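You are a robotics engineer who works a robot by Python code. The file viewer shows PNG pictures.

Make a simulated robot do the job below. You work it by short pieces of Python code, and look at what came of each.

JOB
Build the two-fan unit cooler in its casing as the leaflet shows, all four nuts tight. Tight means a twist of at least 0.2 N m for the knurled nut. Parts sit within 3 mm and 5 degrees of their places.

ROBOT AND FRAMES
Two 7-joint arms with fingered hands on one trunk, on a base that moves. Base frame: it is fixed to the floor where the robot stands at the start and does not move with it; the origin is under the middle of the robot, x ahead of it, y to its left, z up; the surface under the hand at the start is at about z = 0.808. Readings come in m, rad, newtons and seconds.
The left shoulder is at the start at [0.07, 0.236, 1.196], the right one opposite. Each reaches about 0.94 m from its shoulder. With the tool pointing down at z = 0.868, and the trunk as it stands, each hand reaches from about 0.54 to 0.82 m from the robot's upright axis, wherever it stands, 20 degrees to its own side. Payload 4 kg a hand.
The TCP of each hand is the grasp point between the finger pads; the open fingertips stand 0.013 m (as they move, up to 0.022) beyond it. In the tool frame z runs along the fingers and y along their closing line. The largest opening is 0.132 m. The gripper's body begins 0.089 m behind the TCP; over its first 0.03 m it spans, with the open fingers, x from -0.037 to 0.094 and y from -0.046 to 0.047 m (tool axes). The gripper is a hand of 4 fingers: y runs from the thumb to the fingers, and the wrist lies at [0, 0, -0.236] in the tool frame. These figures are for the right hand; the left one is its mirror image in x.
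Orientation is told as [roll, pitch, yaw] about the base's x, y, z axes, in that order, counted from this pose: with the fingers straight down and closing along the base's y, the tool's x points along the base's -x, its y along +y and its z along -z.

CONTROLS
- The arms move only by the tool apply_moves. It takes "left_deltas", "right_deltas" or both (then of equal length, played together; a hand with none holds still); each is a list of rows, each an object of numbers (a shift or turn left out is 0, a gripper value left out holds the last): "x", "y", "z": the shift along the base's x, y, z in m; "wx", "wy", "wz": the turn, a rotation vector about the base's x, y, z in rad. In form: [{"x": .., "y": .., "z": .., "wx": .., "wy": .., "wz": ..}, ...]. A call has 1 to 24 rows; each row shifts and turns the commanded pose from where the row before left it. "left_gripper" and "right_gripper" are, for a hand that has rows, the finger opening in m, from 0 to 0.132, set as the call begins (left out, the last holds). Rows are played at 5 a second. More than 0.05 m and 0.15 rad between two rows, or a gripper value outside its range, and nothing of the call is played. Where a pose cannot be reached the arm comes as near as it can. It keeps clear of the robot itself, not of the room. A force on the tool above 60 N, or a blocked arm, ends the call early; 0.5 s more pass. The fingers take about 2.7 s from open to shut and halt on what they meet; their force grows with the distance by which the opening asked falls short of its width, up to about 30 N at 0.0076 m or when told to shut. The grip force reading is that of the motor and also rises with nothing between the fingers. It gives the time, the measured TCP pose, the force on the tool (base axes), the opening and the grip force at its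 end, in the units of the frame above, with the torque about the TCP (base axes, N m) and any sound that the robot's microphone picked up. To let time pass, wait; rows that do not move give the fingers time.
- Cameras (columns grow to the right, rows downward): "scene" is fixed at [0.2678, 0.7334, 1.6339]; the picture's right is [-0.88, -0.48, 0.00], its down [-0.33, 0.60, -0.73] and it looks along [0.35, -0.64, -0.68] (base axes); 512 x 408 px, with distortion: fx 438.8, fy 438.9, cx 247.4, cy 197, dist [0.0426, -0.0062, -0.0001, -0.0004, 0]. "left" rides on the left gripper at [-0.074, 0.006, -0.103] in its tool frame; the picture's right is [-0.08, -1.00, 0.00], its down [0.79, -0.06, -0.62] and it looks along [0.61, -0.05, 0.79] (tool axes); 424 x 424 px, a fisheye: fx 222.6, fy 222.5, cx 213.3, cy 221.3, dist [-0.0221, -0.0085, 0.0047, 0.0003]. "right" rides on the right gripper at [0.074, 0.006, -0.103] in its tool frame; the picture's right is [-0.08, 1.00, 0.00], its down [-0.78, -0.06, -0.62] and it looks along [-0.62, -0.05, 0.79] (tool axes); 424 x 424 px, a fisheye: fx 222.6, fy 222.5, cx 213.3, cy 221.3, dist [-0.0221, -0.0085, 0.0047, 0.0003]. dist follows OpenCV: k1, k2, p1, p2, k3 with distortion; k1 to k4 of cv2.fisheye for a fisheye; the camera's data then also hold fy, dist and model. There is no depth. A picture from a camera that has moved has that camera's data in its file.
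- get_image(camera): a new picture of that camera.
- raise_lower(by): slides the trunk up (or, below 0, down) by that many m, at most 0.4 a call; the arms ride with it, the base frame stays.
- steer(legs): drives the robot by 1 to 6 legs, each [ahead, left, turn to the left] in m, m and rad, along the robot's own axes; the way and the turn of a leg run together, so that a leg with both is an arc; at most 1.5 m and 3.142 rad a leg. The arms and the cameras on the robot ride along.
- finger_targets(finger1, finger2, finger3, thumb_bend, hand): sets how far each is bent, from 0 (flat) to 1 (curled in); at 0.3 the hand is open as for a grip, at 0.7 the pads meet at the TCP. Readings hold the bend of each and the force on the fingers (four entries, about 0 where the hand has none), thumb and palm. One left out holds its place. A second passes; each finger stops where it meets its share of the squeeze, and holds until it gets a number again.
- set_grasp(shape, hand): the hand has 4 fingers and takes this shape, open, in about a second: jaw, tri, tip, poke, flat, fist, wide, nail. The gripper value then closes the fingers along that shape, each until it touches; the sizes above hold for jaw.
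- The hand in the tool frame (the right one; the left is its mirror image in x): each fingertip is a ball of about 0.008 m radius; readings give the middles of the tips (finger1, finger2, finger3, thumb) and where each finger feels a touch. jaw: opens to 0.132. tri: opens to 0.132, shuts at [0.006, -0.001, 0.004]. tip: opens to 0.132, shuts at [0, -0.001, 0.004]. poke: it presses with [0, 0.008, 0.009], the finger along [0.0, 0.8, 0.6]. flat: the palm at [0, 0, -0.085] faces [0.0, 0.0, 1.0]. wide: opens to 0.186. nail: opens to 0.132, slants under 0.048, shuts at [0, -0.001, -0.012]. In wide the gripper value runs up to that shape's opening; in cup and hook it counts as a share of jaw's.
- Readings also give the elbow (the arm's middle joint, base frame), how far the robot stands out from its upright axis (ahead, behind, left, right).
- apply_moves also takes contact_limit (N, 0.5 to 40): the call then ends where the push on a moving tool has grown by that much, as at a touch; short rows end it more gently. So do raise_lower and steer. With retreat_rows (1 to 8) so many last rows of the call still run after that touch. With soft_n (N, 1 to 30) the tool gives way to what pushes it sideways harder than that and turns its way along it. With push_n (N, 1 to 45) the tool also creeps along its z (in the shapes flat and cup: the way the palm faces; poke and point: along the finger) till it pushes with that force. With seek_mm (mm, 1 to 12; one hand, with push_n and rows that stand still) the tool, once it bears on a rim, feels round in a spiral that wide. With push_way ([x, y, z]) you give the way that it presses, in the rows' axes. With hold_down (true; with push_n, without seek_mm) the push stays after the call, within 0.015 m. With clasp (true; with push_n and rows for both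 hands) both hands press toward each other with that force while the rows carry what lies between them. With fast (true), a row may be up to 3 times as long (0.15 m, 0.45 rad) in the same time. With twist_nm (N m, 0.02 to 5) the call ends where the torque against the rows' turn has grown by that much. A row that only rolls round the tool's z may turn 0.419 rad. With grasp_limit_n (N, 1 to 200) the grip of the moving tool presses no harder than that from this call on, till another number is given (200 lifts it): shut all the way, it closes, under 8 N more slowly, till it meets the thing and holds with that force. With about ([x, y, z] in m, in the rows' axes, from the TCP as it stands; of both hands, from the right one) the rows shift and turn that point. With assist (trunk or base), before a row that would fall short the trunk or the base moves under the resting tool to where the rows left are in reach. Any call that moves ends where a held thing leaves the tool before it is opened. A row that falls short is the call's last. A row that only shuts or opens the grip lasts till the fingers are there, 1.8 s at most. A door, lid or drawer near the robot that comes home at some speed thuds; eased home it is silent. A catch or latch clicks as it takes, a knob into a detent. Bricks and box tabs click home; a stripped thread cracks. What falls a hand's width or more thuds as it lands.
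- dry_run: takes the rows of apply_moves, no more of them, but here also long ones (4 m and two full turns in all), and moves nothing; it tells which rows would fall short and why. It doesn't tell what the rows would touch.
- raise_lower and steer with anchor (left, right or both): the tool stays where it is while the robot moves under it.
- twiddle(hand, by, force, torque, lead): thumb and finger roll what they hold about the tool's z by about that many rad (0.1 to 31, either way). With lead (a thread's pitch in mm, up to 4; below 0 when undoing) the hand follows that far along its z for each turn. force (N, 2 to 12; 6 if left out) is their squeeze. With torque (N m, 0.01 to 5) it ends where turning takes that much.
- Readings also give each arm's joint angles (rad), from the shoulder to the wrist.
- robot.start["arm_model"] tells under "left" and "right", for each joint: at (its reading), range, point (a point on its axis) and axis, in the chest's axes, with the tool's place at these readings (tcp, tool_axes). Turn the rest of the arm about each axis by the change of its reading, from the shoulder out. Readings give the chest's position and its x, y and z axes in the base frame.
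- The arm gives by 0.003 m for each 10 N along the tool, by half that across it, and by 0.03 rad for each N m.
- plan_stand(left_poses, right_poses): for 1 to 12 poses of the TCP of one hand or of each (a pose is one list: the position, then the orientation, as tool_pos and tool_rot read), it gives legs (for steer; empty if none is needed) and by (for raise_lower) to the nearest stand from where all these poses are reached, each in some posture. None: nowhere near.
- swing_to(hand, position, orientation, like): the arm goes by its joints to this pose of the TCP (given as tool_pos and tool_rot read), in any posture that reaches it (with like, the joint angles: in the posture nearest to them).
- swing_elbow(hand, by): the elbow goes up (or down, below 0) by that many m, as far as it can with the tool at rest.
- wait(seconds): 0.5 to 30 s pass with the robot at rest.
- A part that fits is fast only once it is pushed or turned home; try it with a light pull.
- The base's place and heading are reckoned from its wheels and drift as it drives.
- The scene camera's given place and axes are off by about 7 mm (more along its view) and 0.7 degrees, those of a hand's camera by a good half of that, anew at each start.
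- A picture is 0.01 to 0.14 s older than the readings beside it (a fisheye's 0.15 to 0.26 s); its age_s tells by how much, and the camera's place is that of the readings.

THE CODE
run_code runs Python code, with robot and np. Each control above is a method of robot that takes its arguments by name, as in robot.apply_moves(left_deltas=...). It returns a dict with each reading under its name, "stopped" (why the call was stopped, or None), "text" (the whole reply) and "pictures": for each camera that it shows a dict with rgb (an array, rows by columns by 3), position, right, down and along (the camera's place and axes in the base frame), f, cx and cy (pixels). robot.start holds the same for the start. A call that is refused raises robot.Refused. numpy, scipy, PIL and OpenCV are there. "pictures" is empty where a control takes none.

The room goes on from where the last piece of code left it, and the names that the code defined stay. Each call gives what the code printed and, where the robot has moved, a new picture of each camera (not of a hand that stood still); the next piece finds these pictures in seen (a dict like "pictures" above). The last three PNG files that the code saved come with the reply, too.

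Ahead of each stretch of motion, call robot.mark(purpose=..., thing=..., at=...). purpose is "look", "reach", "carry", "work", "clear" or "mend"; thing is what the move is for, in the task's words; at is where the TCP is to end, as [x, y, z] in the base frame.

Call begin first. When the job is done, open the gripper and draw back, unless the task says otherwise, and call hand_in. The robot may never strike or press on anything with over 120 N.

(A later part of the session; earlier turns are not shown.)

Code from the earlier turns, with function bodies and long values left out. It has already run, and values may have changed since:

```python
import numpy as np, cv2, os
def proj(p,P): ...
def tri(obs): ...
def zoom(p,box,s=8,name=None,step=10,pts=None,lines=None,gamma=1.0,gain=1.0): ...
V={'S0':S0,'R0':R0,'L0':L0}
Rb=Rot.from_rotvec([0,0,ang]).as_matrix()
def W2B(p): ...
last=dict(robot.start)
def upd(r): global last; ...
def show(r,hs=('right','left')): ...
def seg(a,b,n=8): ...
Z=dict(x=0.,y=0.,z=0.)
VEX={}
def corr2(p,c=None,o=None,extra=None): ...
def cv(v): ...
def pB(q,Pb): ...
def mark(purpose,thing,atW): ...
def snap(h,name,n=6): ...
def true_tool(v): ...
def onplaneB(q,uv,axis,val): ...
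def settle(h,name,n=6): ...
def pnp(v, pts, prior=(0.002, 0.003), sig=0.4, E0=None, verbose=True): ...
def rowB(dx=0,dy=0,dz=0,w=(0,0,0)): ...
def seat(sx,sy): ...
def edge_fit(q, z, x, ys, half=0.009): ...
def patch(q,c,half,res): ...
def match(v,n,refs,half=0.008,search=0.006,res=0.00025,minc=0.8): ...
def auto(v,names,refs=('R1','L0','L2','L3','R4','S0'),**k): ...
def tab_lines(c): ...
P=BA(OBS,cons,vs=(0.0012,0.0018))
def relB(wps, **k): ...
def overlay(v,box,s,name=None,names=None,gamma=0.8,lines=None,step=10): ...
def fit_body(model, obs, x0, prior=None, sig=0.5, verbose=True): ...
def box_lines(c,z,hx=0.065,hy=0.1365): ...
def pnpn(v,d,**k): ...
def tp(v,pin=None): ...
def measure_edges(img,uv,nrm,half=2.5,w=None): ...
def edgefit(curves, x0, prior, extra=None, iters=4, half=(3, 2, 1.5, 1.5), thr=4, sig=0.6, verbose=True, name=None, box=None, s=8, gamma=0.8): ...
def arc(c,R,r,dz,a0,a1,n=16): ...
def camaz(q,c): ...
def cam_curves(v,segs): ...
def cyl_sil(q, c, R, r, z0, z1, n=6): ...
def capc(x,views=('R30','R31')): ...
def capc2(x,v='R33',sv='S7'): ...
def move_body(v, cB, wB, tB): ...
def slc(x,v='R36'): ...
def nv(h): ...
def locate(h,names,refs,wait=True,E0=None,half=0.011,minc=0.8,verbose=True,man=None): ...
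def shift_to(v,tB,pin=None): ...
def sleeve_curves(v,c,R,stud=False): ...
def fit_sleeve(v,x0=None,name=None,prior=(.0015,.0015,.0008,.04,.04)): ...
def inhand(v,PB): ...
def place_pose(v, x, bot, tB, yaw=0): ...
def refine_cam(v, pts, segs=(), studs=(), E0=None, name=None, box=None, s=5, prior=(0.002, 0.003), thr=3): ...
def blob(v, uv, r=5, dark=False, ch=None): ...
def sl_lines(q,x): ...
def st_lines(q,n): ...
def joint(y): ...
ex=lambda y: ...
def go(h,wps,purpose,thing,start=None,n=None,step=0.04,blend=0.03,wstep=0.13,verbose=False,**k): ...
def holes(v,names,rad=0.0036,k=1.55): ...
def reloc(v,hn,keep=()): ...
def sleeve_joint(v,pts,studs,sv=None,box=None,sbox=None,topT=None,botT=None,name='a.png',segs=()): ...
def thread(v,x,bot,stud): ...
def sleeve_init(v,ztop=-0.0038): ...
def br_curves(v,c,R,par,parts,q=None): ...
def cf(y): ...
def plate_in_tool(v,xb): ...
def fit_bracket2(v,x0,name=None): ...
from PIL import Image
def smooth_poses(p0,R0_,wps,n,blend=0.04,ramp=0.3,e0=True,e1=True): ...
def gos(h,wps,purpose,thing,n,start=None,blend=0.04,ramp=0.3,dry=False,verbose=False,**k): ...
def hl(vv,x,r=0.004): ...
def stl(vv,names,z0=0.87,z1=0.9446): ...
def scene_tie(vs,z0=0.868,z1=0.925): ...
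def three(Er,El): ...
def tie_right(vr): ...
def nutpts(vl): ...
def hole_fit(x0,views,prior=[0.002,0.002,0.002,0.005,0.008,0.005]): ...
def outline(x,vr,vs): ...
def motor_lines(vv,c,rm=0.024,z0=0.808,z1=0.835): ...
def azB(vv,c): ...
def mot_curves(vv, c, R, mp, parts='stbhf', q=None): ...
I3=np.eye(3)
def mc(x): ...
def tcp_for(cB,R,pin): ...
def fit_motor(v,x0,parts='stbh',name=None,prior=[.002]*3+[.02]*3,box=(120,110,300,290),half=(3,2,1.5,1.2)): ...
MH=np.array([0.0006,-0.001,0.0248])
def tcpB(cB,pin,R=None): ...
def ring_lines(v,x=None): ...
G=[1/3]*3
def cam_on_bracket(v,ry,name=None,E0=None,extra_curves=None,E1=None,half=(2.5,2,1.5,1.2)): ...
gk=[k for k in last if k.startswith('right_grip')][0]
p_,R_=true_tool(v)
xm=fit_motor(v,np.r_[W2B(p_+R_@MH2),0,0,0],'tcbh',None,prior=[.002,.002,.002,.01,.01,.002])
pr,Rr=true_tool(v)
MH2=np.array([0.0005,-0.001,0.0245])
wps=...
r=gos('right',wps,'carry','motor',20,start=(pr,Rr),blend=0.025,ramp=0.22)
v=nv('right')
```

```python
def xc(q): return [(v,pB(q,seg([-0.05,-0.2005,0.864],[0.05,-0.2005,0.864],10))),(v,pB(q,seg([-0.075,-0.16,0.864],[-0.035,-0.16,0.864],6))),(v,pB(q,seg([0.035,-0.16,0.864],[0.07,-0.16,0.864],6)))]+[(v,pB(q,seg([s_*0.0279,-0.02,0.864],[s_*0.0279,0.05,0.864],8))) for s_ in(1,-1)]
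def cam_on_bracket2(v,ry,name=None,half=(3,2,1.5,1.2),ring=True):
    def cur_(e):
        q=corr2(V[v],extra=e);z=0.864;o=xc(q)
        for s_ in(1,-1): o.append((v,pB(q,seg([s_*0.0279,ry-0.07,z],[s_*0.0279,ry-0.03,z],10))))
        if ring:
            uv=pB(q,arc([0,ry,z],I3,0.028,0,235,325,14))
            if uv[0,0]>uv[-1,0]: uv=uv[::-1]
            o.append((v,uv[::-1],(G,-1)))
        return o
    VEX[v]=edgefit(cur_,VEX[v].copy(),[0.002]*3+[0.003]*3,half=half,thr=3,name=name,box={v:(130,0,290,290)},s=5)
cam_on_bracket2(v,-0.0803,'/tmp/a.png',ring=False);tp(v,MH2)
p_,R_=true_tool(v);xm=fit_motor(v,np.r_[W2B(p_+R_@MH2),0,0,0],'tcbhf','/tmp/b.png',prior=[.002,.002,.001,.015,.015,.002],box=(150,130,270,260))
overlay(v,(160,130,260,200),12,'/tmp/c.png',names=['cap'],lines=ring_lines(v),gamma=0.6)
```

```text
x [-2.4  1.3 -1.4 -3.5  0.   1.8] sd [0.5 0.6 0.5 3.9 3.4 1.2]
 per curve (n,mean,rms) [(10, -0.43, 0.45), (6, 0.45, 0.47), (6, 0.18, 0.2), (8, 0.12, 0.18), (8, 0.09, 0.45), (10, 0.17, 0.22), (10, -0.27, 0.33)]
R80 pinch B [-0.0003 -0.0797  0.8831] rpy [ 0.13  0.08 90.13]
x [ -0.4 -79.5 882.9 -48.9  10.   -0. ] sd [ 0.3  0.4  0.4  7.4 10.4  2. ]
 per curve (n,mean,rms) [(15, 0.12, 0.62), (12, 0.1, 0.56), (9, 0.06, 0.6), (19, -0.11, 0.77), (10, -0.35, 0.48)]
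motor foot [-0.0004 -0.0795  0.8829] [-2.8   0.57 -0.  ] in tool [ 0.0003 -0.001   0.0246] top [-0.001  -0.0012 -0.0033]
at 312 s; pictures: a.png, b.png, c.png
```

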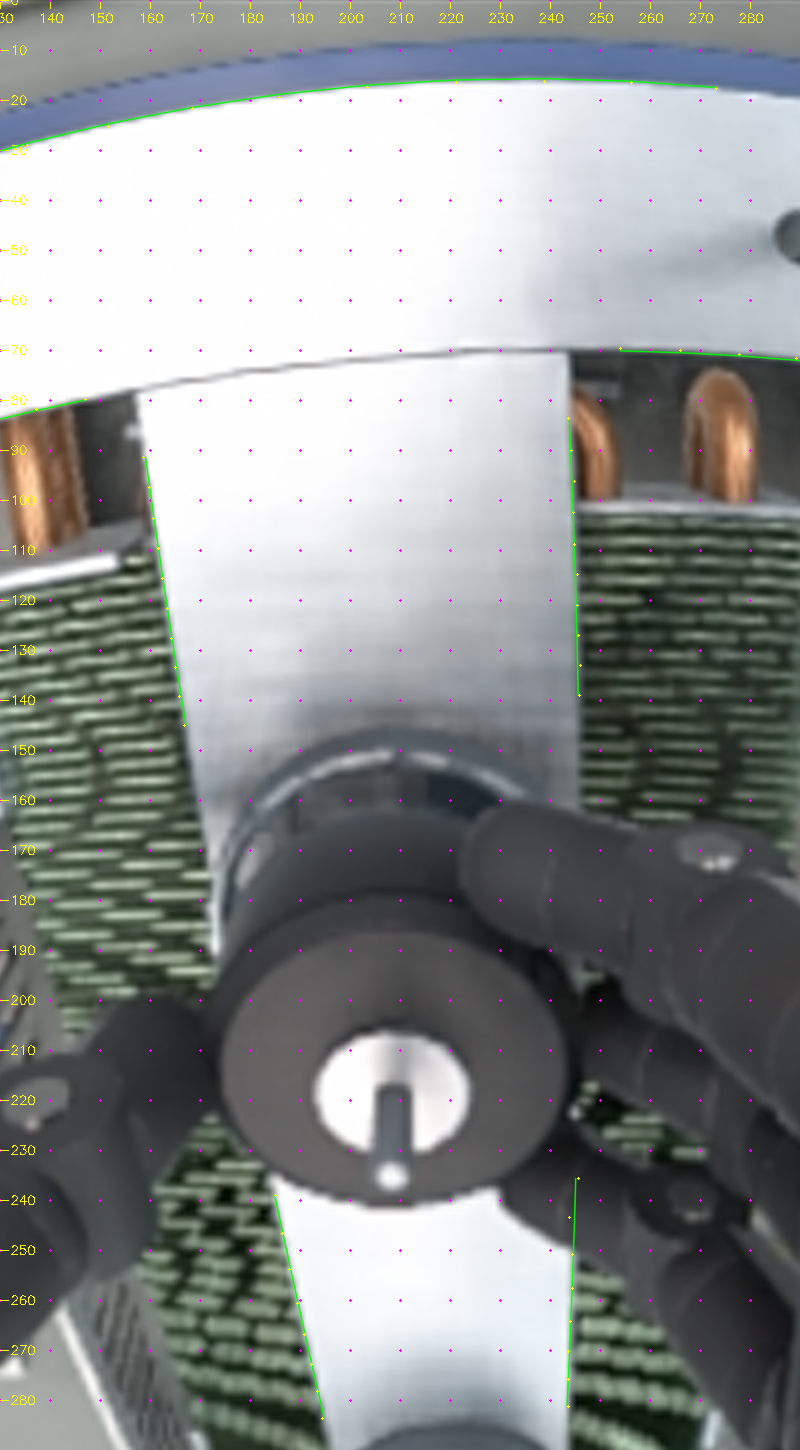

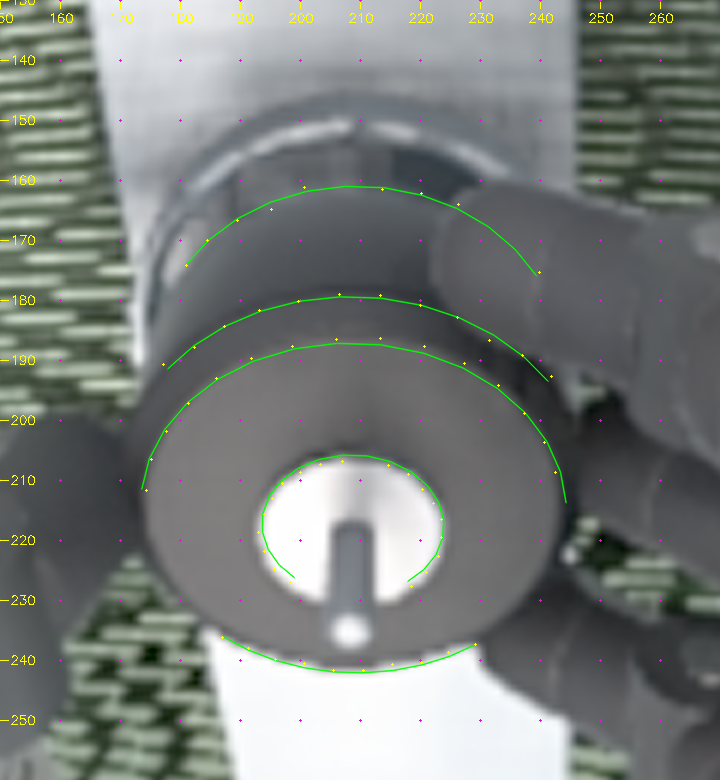

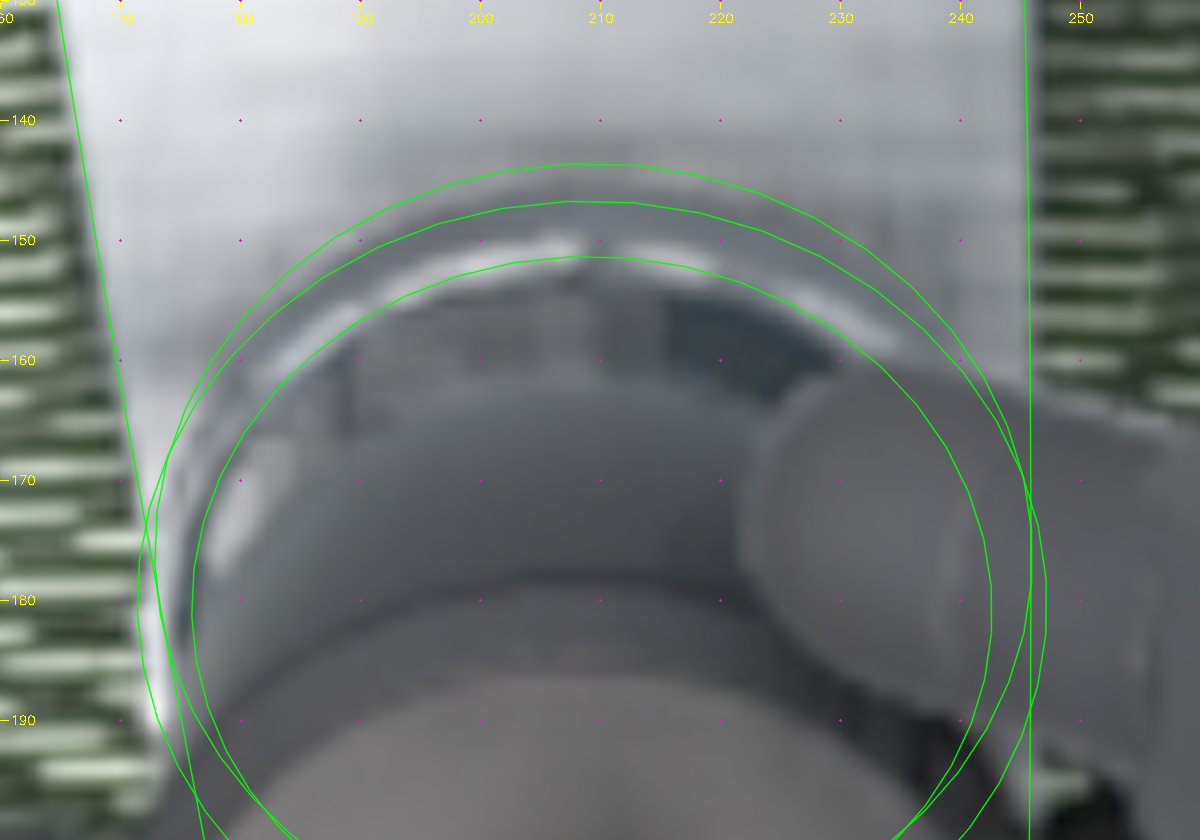

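```python
pr,Rr=true_tool(v)
wA=move_body(v,xm[:3],np.radians([1.7,-0.3,0]),[0.0001,-0.0792,0.877]);wB=move_body(v,xm[:3],np.radians([1.7,-0.3,0]),[0.0001,-0.0792,0.861])
r=go('right',[wA,wB],'carry','motor',start=(pr,Rr),n=8,step=0.004,blend=0.001,contact_limit=4)
v0=v;v=nv('right');settle('right',v);show(last,('right',));VEX[v]=VEX[v0].copy()
cam_on_bracket2(v,-0.0803,None,ring=False);tp(v,MH2)
p_,R_=true_tool(v);xm=fit_motor(v,np.r_[W2B(p_+R_@MH2),0,0,0],'tchf','/tmp/b.png',prior=[.002,.002,.001,.015,.015,.002],box=(150,130,270,260))
```

```text
(8, np.float64(0.0032), np.float64(0.016))
t 314.1 stopped: stopped in row 6 (right hand): the force on the tool changed by as much as was asked; the commanded pose now lies on the row's line, as far along as the tool got
  right B [ 0.0005 -0.0797  0.8985] rpyB [-0.28 -1.7  90.09] F [-1.0, -0.3, -2.3] T [-0.04, 0.04, -0.01] open 0.0363 gf 19.7
     q [1.745, 0.565, -2.03, 2.073, -1.148, -0.051, -0.002] bend [0.65, 0.58, 0.64, 0.56] ff [5.3, 6.5, 7.7, 0.0, 17.3, 0.0]
  | right_touch: [[0.0181, 0.0135, 0.0042], [-0.0008, 0.0228, 0.0047], [-0.0188, 0.0154, 0.0051], [-0.0014, -0.0253, 0.0029]] | right joints allow a turn about the tool's z of: [2.967, -3.142] | stopped in row 6 (right hand): the force on the tool changed by as much as was asked; the commanded pose now lies on the row's line, as far along as the tool got
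t 314.6 stopped: None
  right B [ 0.0006 -0.0797  0.8986] rpyB [-0.28 -1.69 90.1 ] F [-0.1, -1.0, -2.7] T [0.0, 0.0, 0.0] open 0.0363 gf 19.7
     q [1.745, 0.565, -2.03, 2.073, -1.148, -0.051, -0.002] bend [0.65, 0.58, 0.64, 0.56] ff [5.5, 6.6, 7.7, 0.1, 17.1, 0.0]
  | left_mean force: [-0.13, -0.2, 0.25] | right_mean force: [-0.51, -0.31, -2.58] | right_touch: [[0.0179, 0.0128, 0.0049], [-0.0009, 0.0228, 0.0046], [-0.0194, 0.0147, 0.0053], [-0.0019, -0.0248, 0.0028]]
x [-2.2  1.  -1.7 -9.3  1.6 -1.3] sd [0.5 0.7 0.4 4.8 3.4 1.1]
 per curve (n,mean,rms) [(10, -0.42, 0.44), (6, 0.47, 0.48), (6, 0.16, 0.21), (8, 0.09, 0.18), (7, -0.03, 0.14), (10, 0.2, 0.26), (10, -0.23, 0.3)]
R81 pinch B [-0.0003 -0.0807  0.8716] rpy [-0.42 -1.16 90.03]
x [ -0.  -79.9 870.9 -18.2  -3.9   0. ] sd [ 0.4  0.8  0.7 13.4 11.2  2. ]
 per curve (n,mean,rms) [(16, 0.03, 0.59), (11, 0.19, 0.51), (18, -0.05, 0.83), (10, -0.37, 0.47)]
motor foot [-0.     -0.0799  0.8709] [-1.04 -0.22  0.  ] in tool [-0.0003 -0.0013  0.0252] top [-0.0013 -0.0014 -0.0027]
at 315 s; pictures: scene, right, b.png
```

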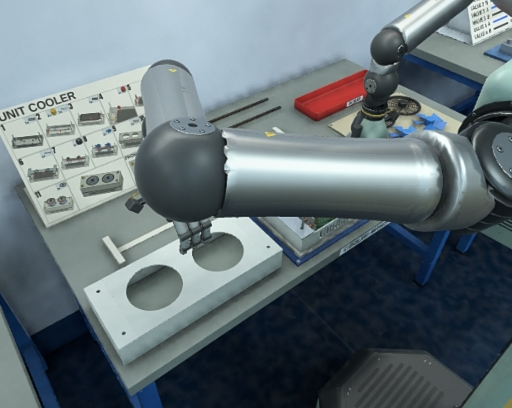

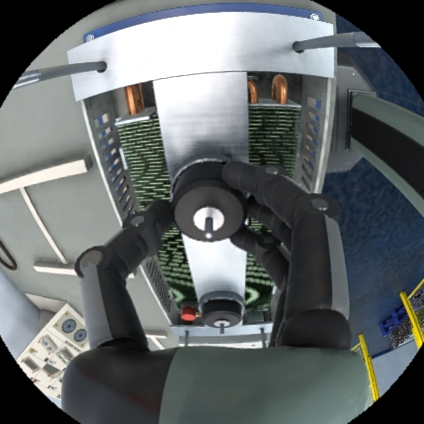

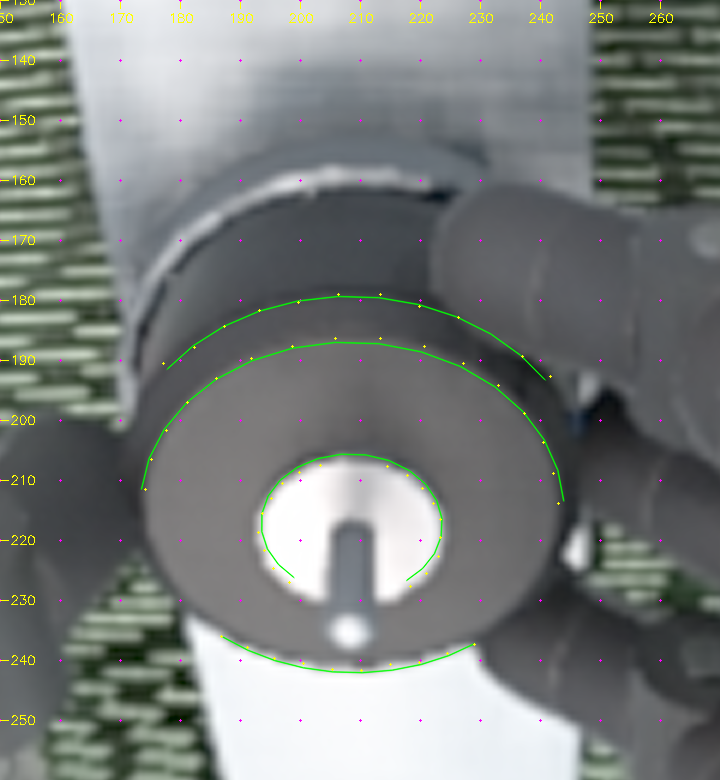

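```python
rows=relB([[-0.0004,0.0012,0.0],[-0.0004,0.0012,-0.011]],n=6,blend=0.0003)
r=upd(robot.apply_moves(right_deltas=rows,contact_limit=4));show(r,('right',))
v0=v;v=nv('right');settle('right',v);show(last,('right',));VEX[v]=VEX[v0].copy()
cam_on_bracket2(v,-0.0803,None,ring=False);tp(v,MH2)
p_,R_=true_tool(v);xm=fit_motor(v,np.r_[W2B(p_+R_@MH2),0,0,0],'tchf','/tmp/b.png',prior=[.002,.002,.001,.015,.015,.002],box=(150,130,270,260))
```

```text
t 315.9 stopped: stopped in row 4 (right hand): the force on the tool changed by as much as was asked; the commanded pose now lies on the row's line, as far along as the tool got
  right B [ 0.0008 -0.0802  0.8942] rpyB [-0.23 -1.54 90.01] F [-2.9, -3.8, -2.2] T [-0.05, 0.02, -0.05] open 0.0363 gf 19.7
     q [1.738, 0.559, -2.032, 2.066, -1.15, -0.054, -0.002] bend [0.65, 0.58, 0.64, 0.56] ff [6.5, 6.9, 7.2, 0.1, 17.2, 0.0]
  | right_touch: [[0.0186, 0.0127, 0.0048], [-0.0015, 0.0235, 0.0052], [-0.0186, 0.015, 0.006], [-0.001, -0.0249, 0.003]] | right joints allow a turn about the tool's z of: [2.967, -3.142] | stopped in row 4 (right hand): the force on the tool changed by as much as was asked; the commanded pose now lies on the row's line, as far along as the tool got
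t 316.4 stopped: None
  right B [ 0.0009 -0.0802  0.8941] rpyB [-0.23 -1.53 90.01] F [-2.6, -2.9, -2.7] T [-0.06, 0.03, -0.01] open 0.0363 gf 19.7
     q [1.738, 0.559, -2.032, 2.066, -1.15, -0.054, -0.002] bend [0.65, 0.58, 0.64, 0.56] ff [6.6, 7.0, 7.1, 0.0, 17.3, 0.0]
  | left_mean force: [0.19, -0.24, -0.2] | right_mean force: [-2.56, -3.15, -1.78] | right_touch: [[0.0193, 0.013, 0.0053], [-0.0009, 0.0232, 0.0048], [-0.0188, 0.0136, 0.0051], [-0.0009, -0.0251, 0.0032]]
x [ -1.8   2.2  -0.4 -11.2   2.7  -0.9] sd [0.4 0.5 0.4 3.1 3.1 1.1]
 per curve (n,mean,rms) [(10, -0.41, 0.43), (6, 0.39, 0.41), (6, 0.21, 0.23), (8, 0.03, 0.09), (7, 0.1, 0.26), (10, 0.19, 0.21), (10, -0.25, 0.31)]
R82 pinch B [-0.0002 -0.0803  0.8684] rpy [-0.35 -0.88 89.96]
x [  0.1 -79.7 867.4 -34.2  -4.4   0. ] sd [ 0.4  0.9  0.8 15.1 11.8  2. ]
 per curve (n,mean,rms) [(16, 0.04, 0.52), (12, 0.12, 0.57), (17, -0.0, 0.87), (10, -0.42, 0.61)]
motor foot [ 0.0001 -0.0797  0.8674] [-1.96 -0.25  0.  ] in tool [-0.     -0.0013  0.0255] top [-0.0014 -0.0013 -0.0025]
at 316 s; pictures: scene, b.png
```

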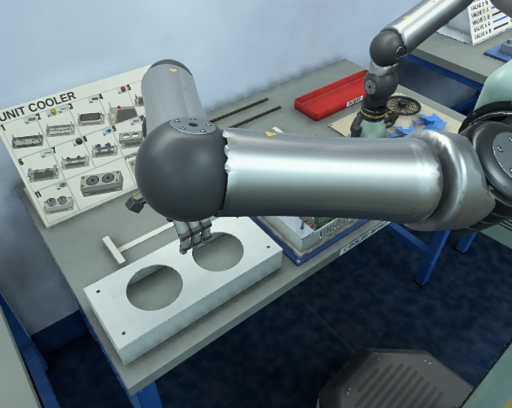

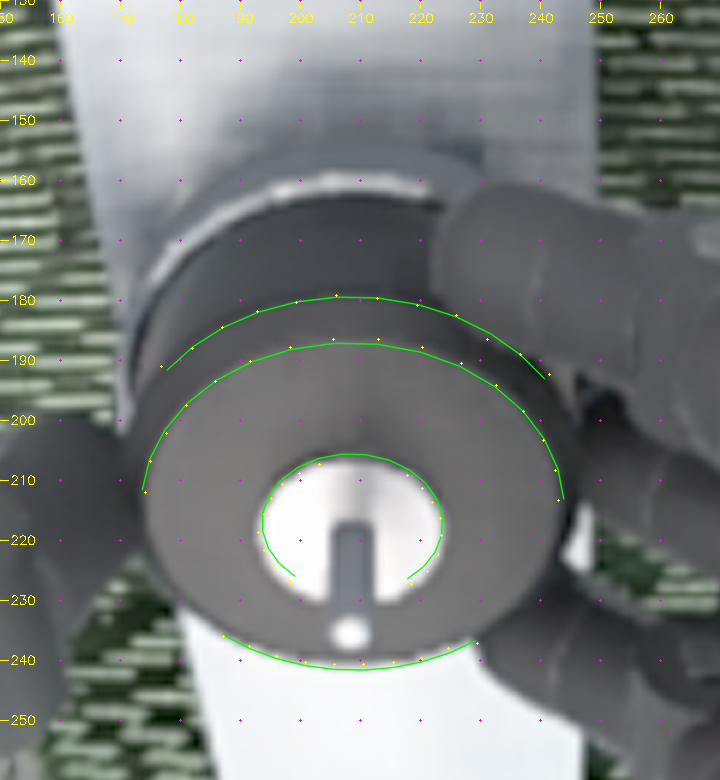

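```python
rows=relB([[-0.0003,-0.0013,-0.0005],[-0.0003,-0.0013,-0.002]],n=2,blend=0.0003)
mark('work','motor',true_tool(v)[0]-[0,0,0.004])
r=upd(robot.apply_moves(right_deltas=rows+[Z]*3,push_n=8,push_way=[0,0,-1]));show(r,('right',))
v0=v;v=nv('right');settle('right',v);show(last,('right',));VEX[v]=VEX[v0].copy()
cam_on_bracket2(v,-0.0803,None,ring=False);tp(v,MH2)
p_,R_=true_tool(v);xm=fit_motor(v,np.r_[W2B(p_+R_@MH2),0,0,0],'tchf','/tmp/b.png',prior=[.002,.002,.001,.015,.015,.002],box=(150,130,270,260))
def FB(h='right'):
    k=h+'_mean force';return (Rb.T@np.array(last[k])).round(2)
print(FB())
```

```text
t 317.6 stopped: None
  right B [ 0.0016 -0.0796  0.8915] rpyB [-0.33 -1.7  90.17] F [-0.9, -1.7, 3.6] T [-0.01, 0.09, 0.0] open 0.0362 gf 20.5
     q [1.73, 0.559, -2.033, 2.059, -1.145, -0.061, -0.01] bend [0.65, 0.58, 0.64, 0.56] ff [6.3, 7.2, 7.7, 0.0, 18.1, 0.1]
  | left_mean force: [0.4, 0.23, 0.21] | right_mean force: [-3.01, -4.15, 5.93] | right_touch: [[0.0184, 0.0133, 0.0052], [-0.001, 0.0226, 0.0055], [-0.0193, 0.0143, 0.0046], [-0.0014, -0.0254, 0.0038]] | right joints allow a turn about the tool's z of: [2.967, -3.142]
t 318.1 stopped: None
  right B [ 0.0017 -0.0795  0.8914] rpyB [-0.35 -1.7  90.18] F [-2.0, -2.9, 3.8] T [-0.01, 0.1, 0.03] open 0.0362 gf 20.0
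     q [1.73, 0.559, -2.033, 2.061, -1.145, -0.061, -0.01] bend [0.65, 0.58, 0.64, 0.56] ff [6.7, 7.3, 7.6, 0.1, 18.0, 0.1]
  | left_mean force: [-0.43, 0.18, 0.04] | right_mean force: [-2.09, -3.01, 4.05] | right_touch: [[0.0178, 0.0133, 0.0055], [-0.001, 0.0229, 0.0045], [-0.0182, 0.0133, 0.0047], [-0.0011, -0.0248, 0.0028]]
x [ -2.7   2.   -1.  -13.1   4.3  -2.7] sd [0.5 0.4 0.4 3.1 3.4 1.1]
 per curve (n,mean,rms) [(10, -0.34, 0.36), (6, 0.38, 0.39), (6, 0.12, 0.14), (8, 0.01, 0.16), (7, 0.09, 0.27), (10, 0.22, 0.29), (10, -0.25, 0.3)]
R83 pinch B [-0.0001 -0.0803  0.8648] rpy [-0.44 -0.92 90.02]
x [  0.2 -79.9 864.3 -34.7  -0.7   0. ] sd [ 0.3  0.8  0.7 13.7 10.8  2. ]
 per curve (n,mean,rms) [(16, 0.01, 0.52), (12, 0.24, 0.58), (17, -0.01, 0.91), (10, -0.37, 0.47)]
motor foot [ 0.0002 -0.0799  0.8643] [-1.99 -0.04  0.  ] in tool [ 0.0001 -0.0013  0.025 ] top [-0.0013 -0.0015 -0.0029]
[-0.67 -3.6   4.05]
at 318 s; pictures: scene, right, b.png
```

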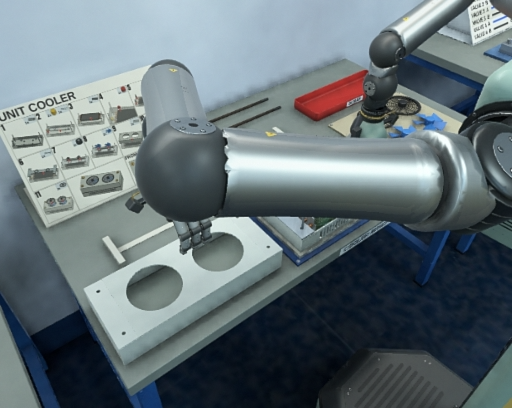

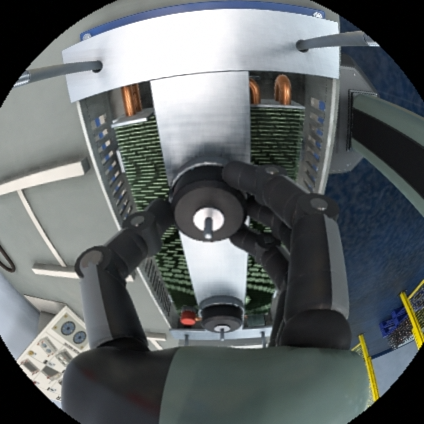

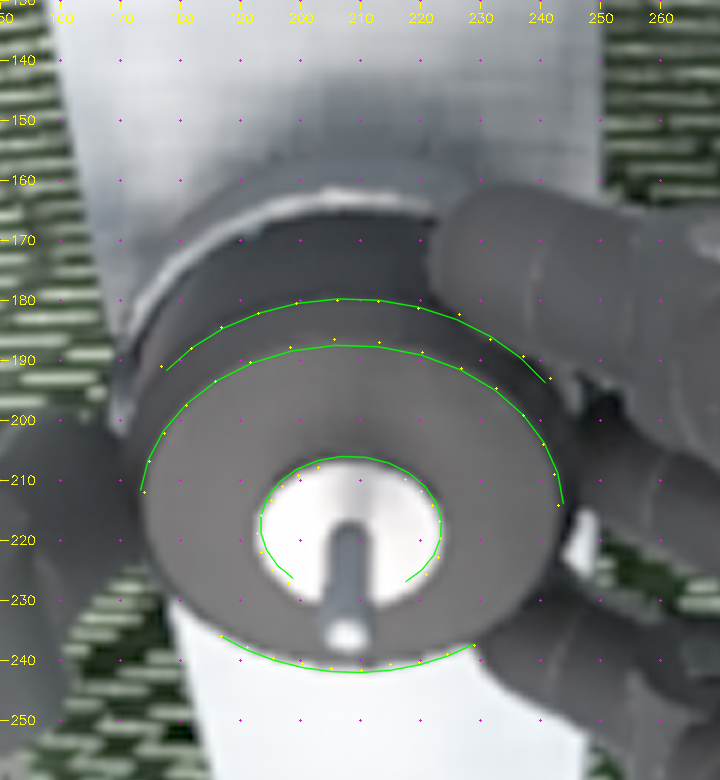

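```python
r=upd(robot.apply_moves(right_deltas=[rowB(dx=-0.0002,dy=-0.0009,dz=0.0012)]));show(r,('right',))
mark('clear','motor',true_tool(v)[0]+[0,0,0.05])
r=upd(robot.apply_moves(right_deltas=[Z],right_gripper=0.060));show(r,('right',))
v0=v;v=nv('right');snap('right',v);VEX[v]=VEX[v0].copy()
cam_on_bracket2(v,-0.0803,None,ring=False);tp(v,MH2)
p_,R_=true_tool(v);xm2=fit_motor(v,np.r_[W2B(p_+R_@MH2),0,0,0],'tchf','/tmp/c.png',prior=[.002,.002,.001,.015,.015,.002],box=(150,130,270,350))
zoom(V['R71'],(100,0,320,145),7,'/tmp/a.png',gamma=1.0)
ims=[]
for vv,m in[('R36','f1'),('R44','f1'),('R44','f2'),('R51','f2'),('R77','f1'),('R70','f1')]:
    u=proj(cv(vv),P[m])[0];d=np.linalg.norm(P[m]-cv(vv)['position']);s_=222*0.062/d;print(vv,m,u.round(0),round(d,3),W2B(cv(vv)['position']).round(3))
    im=zoom(V[vv],(u[0]-s_,u[1]-s_,u[0]+s_,u[1]+s_),310/s_,step=20);ims.append(cv2.resize(im,(620,620)))
Image.fromarray(np.vstack([np.hstack(ims[:3]),np.hstack(ims[3:])])).save('/tmp/b.png')
```

```text
t 318.4 stopped: None
  right B [ 0.0018 -0.0797  0.8916] rpyB [-0.29 -1.74 90.19] F [-1.8, -0.8, 1.3] T [0.01, 0.11, 0.0] open 0.0362 gf 19.6
     q [1.73, 0.56, -2.033, 2.061, -1.143, -0.061, -0.012] bend [0.65, 0.58, 0.64, 0.56] ff [6.2, 7.4, 8.3, 0.0, 17.3, 0.0]
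  | right_touch: [[0.0179, 0.0134, 0.0049], [-0.0011, 0.0229, 0.0049], [-0.019, 0.0152, 0.0049], [-0.0003, -0.0255, 0.0033]] | right joints allow a turn about the tool's z of: [2.967, -3.142]
t 320.1 stopped: None
  right B [ 0.0022 -0.078   0.8889] rpyB [-0.37 -1.69 90.02] F [-0.4, 0.6, -0.1] T [0.0, 0.0, 0.0] open 0.0612 gf 0.1
     q [1.726, 0.56, -2.035, 2.063, -1.141, -0.068, -0.01] bend [0.51, 0.52, 0.52, 0.51] ff [0.1, 0.1, 0.1, 0.1, 0.0, 0.0]
  | left_mean force: [0.01, 0.03, -0.15] | right_mean force: [-0.85, -0.65, 1.28] | right joints allow a turn about the tool's z of: [2.967, -3.142]
x [ -3.5   1.7  -0.1 -13.6   5.   -0.9] sd [0.4 0.4 0.3 2.6 2.9 1.1]
 per curve (n,mean,rms) [(10, -0.29, 0.31), (6, 0.23, 0.24), (6, 0.17, 0.19), (8, -0.06, 0.22), (8, 0.2, 0.28), (10, 0.2, 0.28), (10, -0.25, 0.28)]
R84 pinch B [-0.0004 -0.0795  0.8632] rpy [-0.44 -0.86 89.97]
x [  0.4 -79.1 863.2 -29.6  -3.    0. ] sd [ 0.3  0.7  0.6 12.2 10.6  2. ]
 per curve (n,mean,rms) [(16, -0.06, 0.41), (12, 0.21, 0.52), (14, 0.22, 0.87), (10, -0.29, 0.41)]
motor foot [ 0.0004 -0.0791  0.8632] [-1.7  -0.17  0.  ] in tool [ 0.     -0.0017  0.0245] top [-0.0012 -0.0018 -0.0035]
R36 f1 [88. 65.] 0.186 [-0.017 -0.368  0.989]
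R44 f1 [105. 135.] 0.185 [-0.013 -0.429  0.99 ]
R44 f2 [85.  1.] 0.202 [-0.013 -0.429  0.99 ]
R51 f2 [92. 64.] 0.183 [-0.013 -0.488  0.988]
R77 f1 [400.  61.] 0.157 [ 0.185 -0.372  0.938]
R70 f1 [148.  51.] 0.285 [ 0.004 -0.353  1.103]
at 320 s; pictures: scene, right, c.png, a.png, b.png
```

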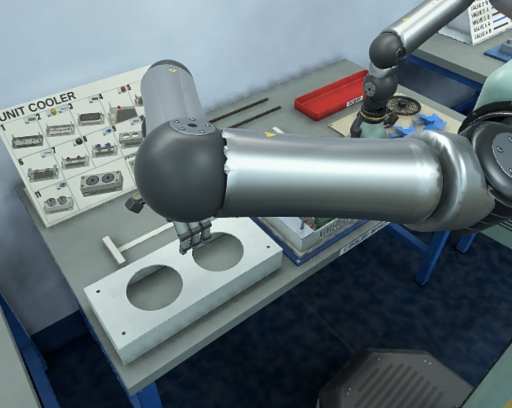

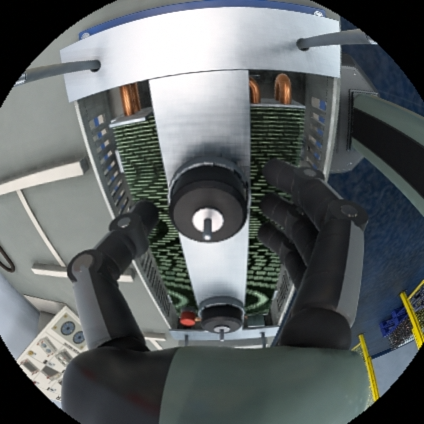

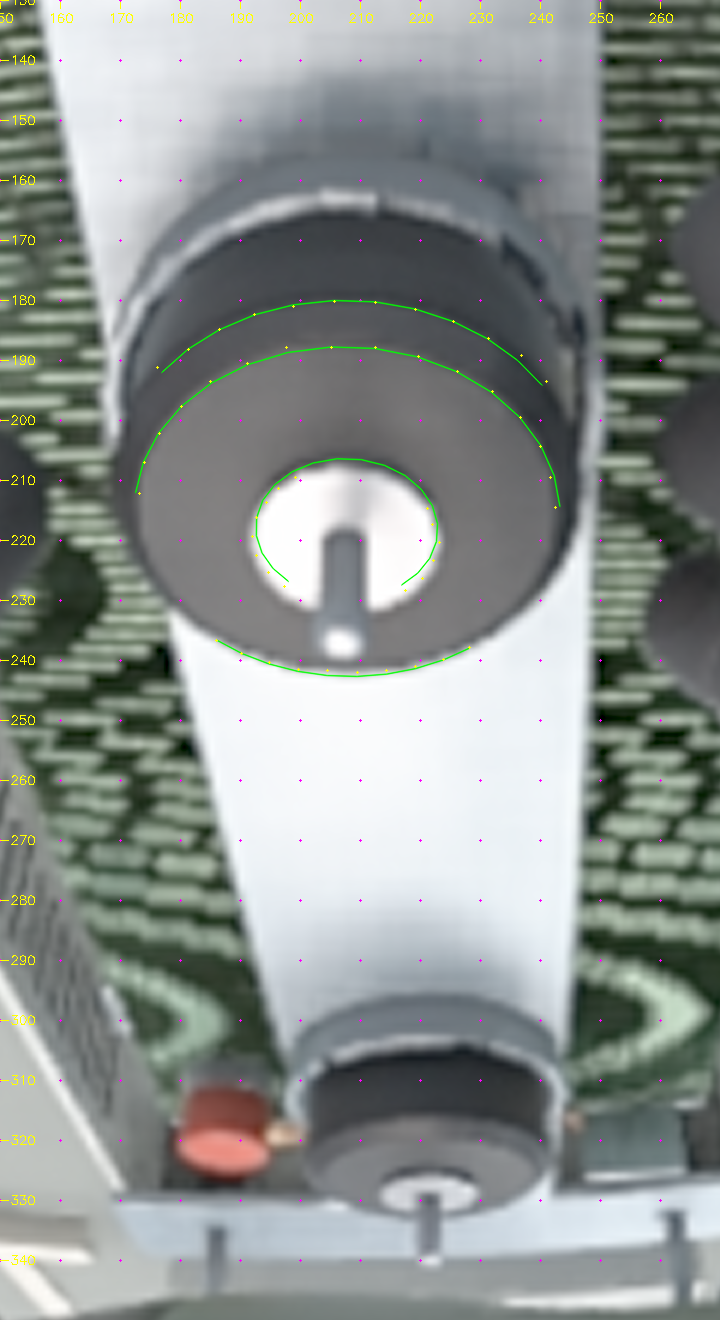

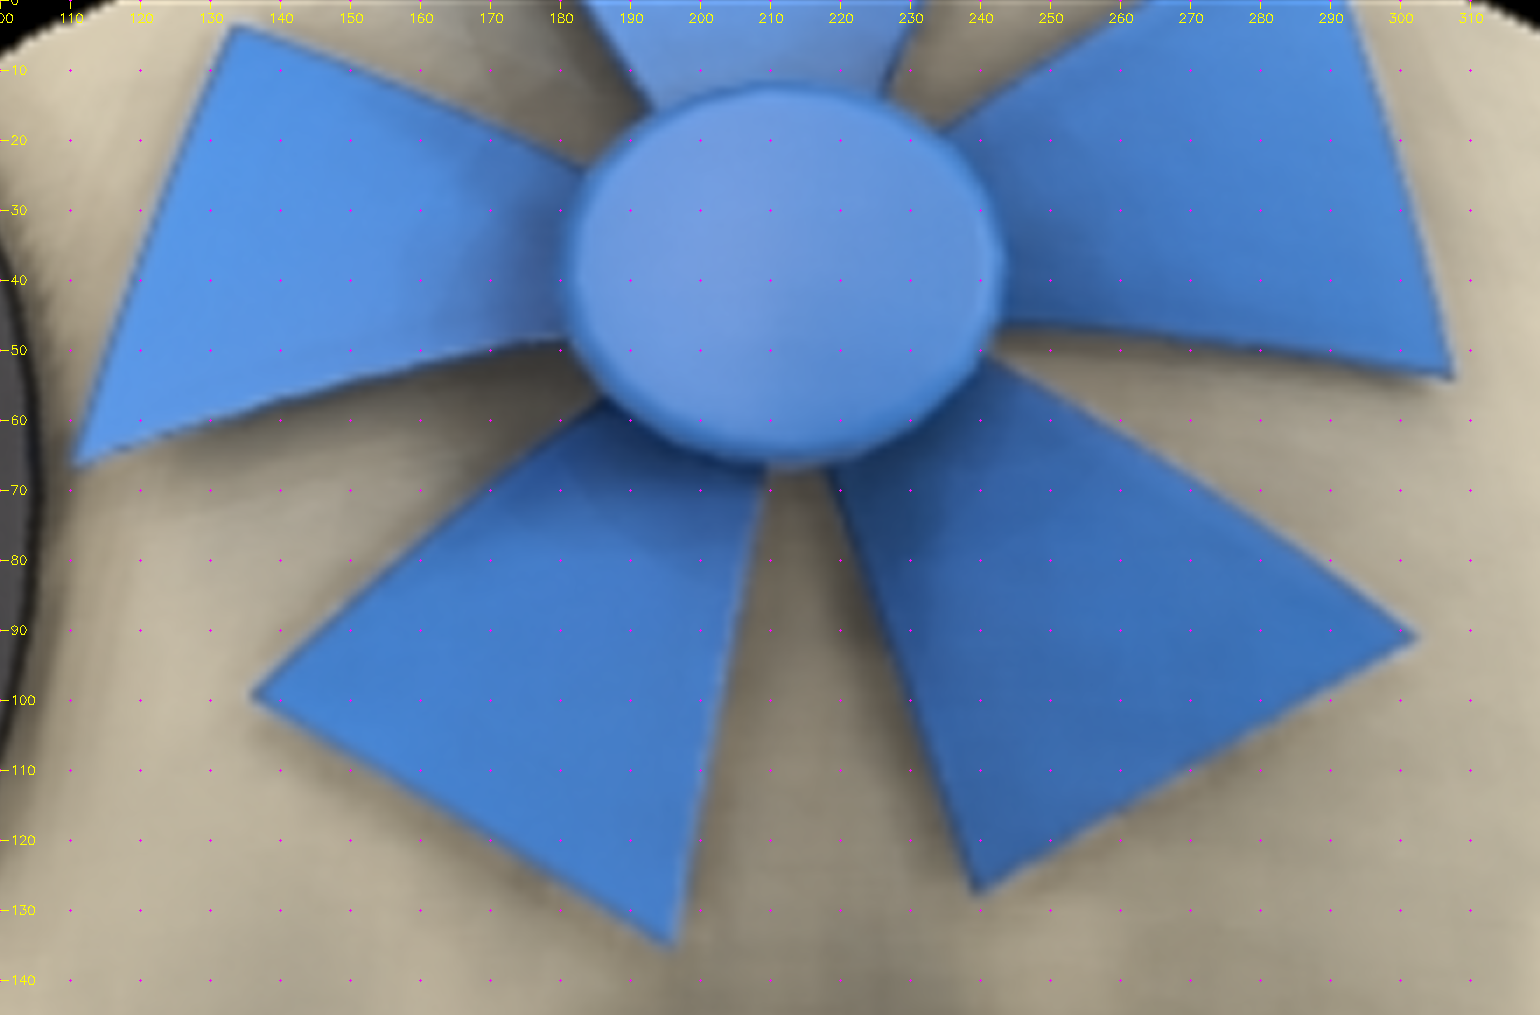

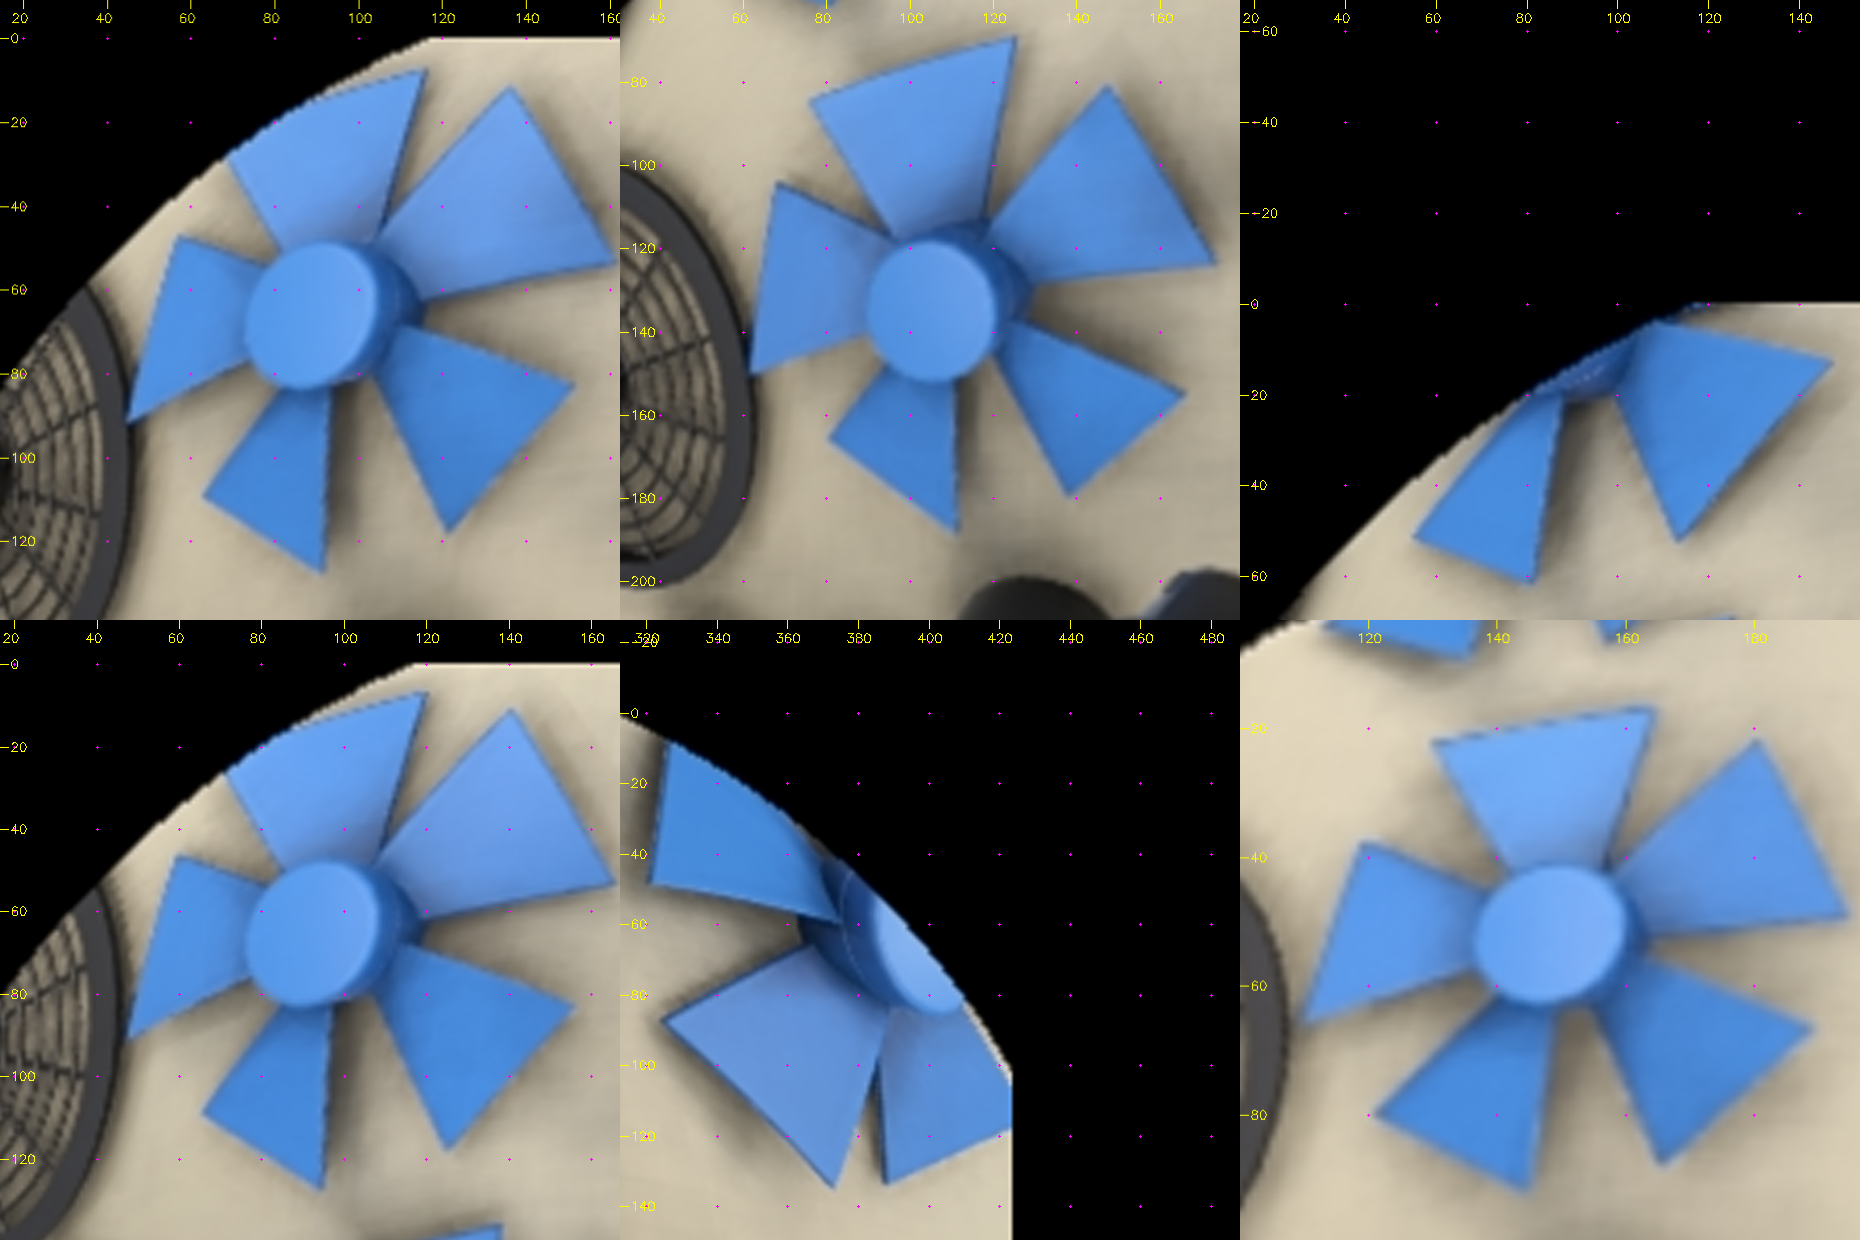

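```python
c71=[(133,3.5),(110.3,66.6),(135.8,99),(196.5,135.5),(239.3,127.8),(302.5,91),(307.7,54.3)]
c44=[(68,104),(61.5,150),(80.5,165.5),(111.5,188.5),(138.5,179.5),(166,155),(173,123.8)]
c70=[(119,37.5),(109.8,66),(121,80),(145,92),(165.5,88),(189,66.5),(194.5,49)]
F1=W2B(P['f1']);print(F1)
import io,contextlib
def Tq(*a):
    X,e=tri([(cv(vv),u) for vv,u in a]);return W2B(X),e
for a,b,c in zip(c71,c44,c70):
    X,e=Tq(('R71',a),('R44',b),('R70',c));d=X-F1;print(X.round(4),'r',np.hypot(*d[:2]).round(4),'az',np.degrees(np.arctan2(d[1],d[0])).round(1),np.round(e,1))
def hubc(x):
    c=np.array([x[0],x[1],0]);o=[]
    o.append(('R71',pB(cv('R71'),arc(c,I3,x[2],x[3],0,360,40))))
    for vv in('R44','R36'):
        a=azB(vv,c);o.append((vv,pB(cv(vv),arc(c,I3,x[4],x[3],a-80,a+80,14))))
        o.append((vv,pB(cv(vv),arc(c,I3,x[4],x[3],a+110,a+250,14))))
    return o
x=edgefit(hubc,[F1[0],F1[1],0.0145,0.83,0.0135],[.002]*5,thr=2,half=(2,1.5,1.2,1.2),name='/tmp/a.png',box={'R71':(170,0,255,80),'R44':(80,105,140,165),'R36':(65,40,125,95)},s=9,gamma=1)
a=zoom(V['R77'],(350,30,424,110),10,gamma=0.6);b=zoom(V['R44'],(85,100,145,180),10,gamma=0.6);Image.fromarray(np.hstack([a,b])).save('/tmp/b.png')
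```

```text
[ 0.0742 -0.3958  0.8298]
[ 0.1161 -0.4308  0.8109] r 0.0545 az -39.8 [[ 0.6  0.4]
 [-0.2  0. ]
 [-0.1 -0.2]]
[ 0.1291 -0.391   0.8222] r 0.0551 az 5.1 [[ 0.3  0.1]
 [ 0.1  0. ]
 [-0.2 -0.1]]
[ 0.121  -0.3677  0.8113] r 0.0546 az 31.0 [[ 0.6  0.3]
 [-0.  -0.1]
 [-0.2 -0. ]]
[ 0.0869 -0.3433  0.823 ] r 0.0541 az 76.4 [[ 0.4 -0.2]
 [-0.1 -0.1]
 [-0.1  0.2]]
[ 0.0627 -0.3432  0.8113] r 0.0538 az 102.3 [[ 0.3 -0.2]
 [-0.2 -0.1]
 [ 0.   0.2]]
[ 0.0291 -0.3678  0.8227] r 0.0531 az 148.1 [[-0.2 -0.1]
 [-0.1  0.2]
 [ 0.2 -0.1]]
[ 0.0215 -0.3911  0.8126] r 0.0529 az 174.8 [[ 0.  -0.5]
 [-0.1 -0. ]
 [ 0.1  0.3]]
x [  74.8 -395.1   14.4  829.8   14.3] sd [0.1 0.1 0.1 0.2 0.1]
 per curve (n,mean,rms) [(40, -0.03, 0.7), (14, 0.03, 0.29), (14, -0.19, 0.35), (14, -0.07, 0.25), (14, 0.26, 0.38)]
at 320 s; pictures: a.png, b.png
```

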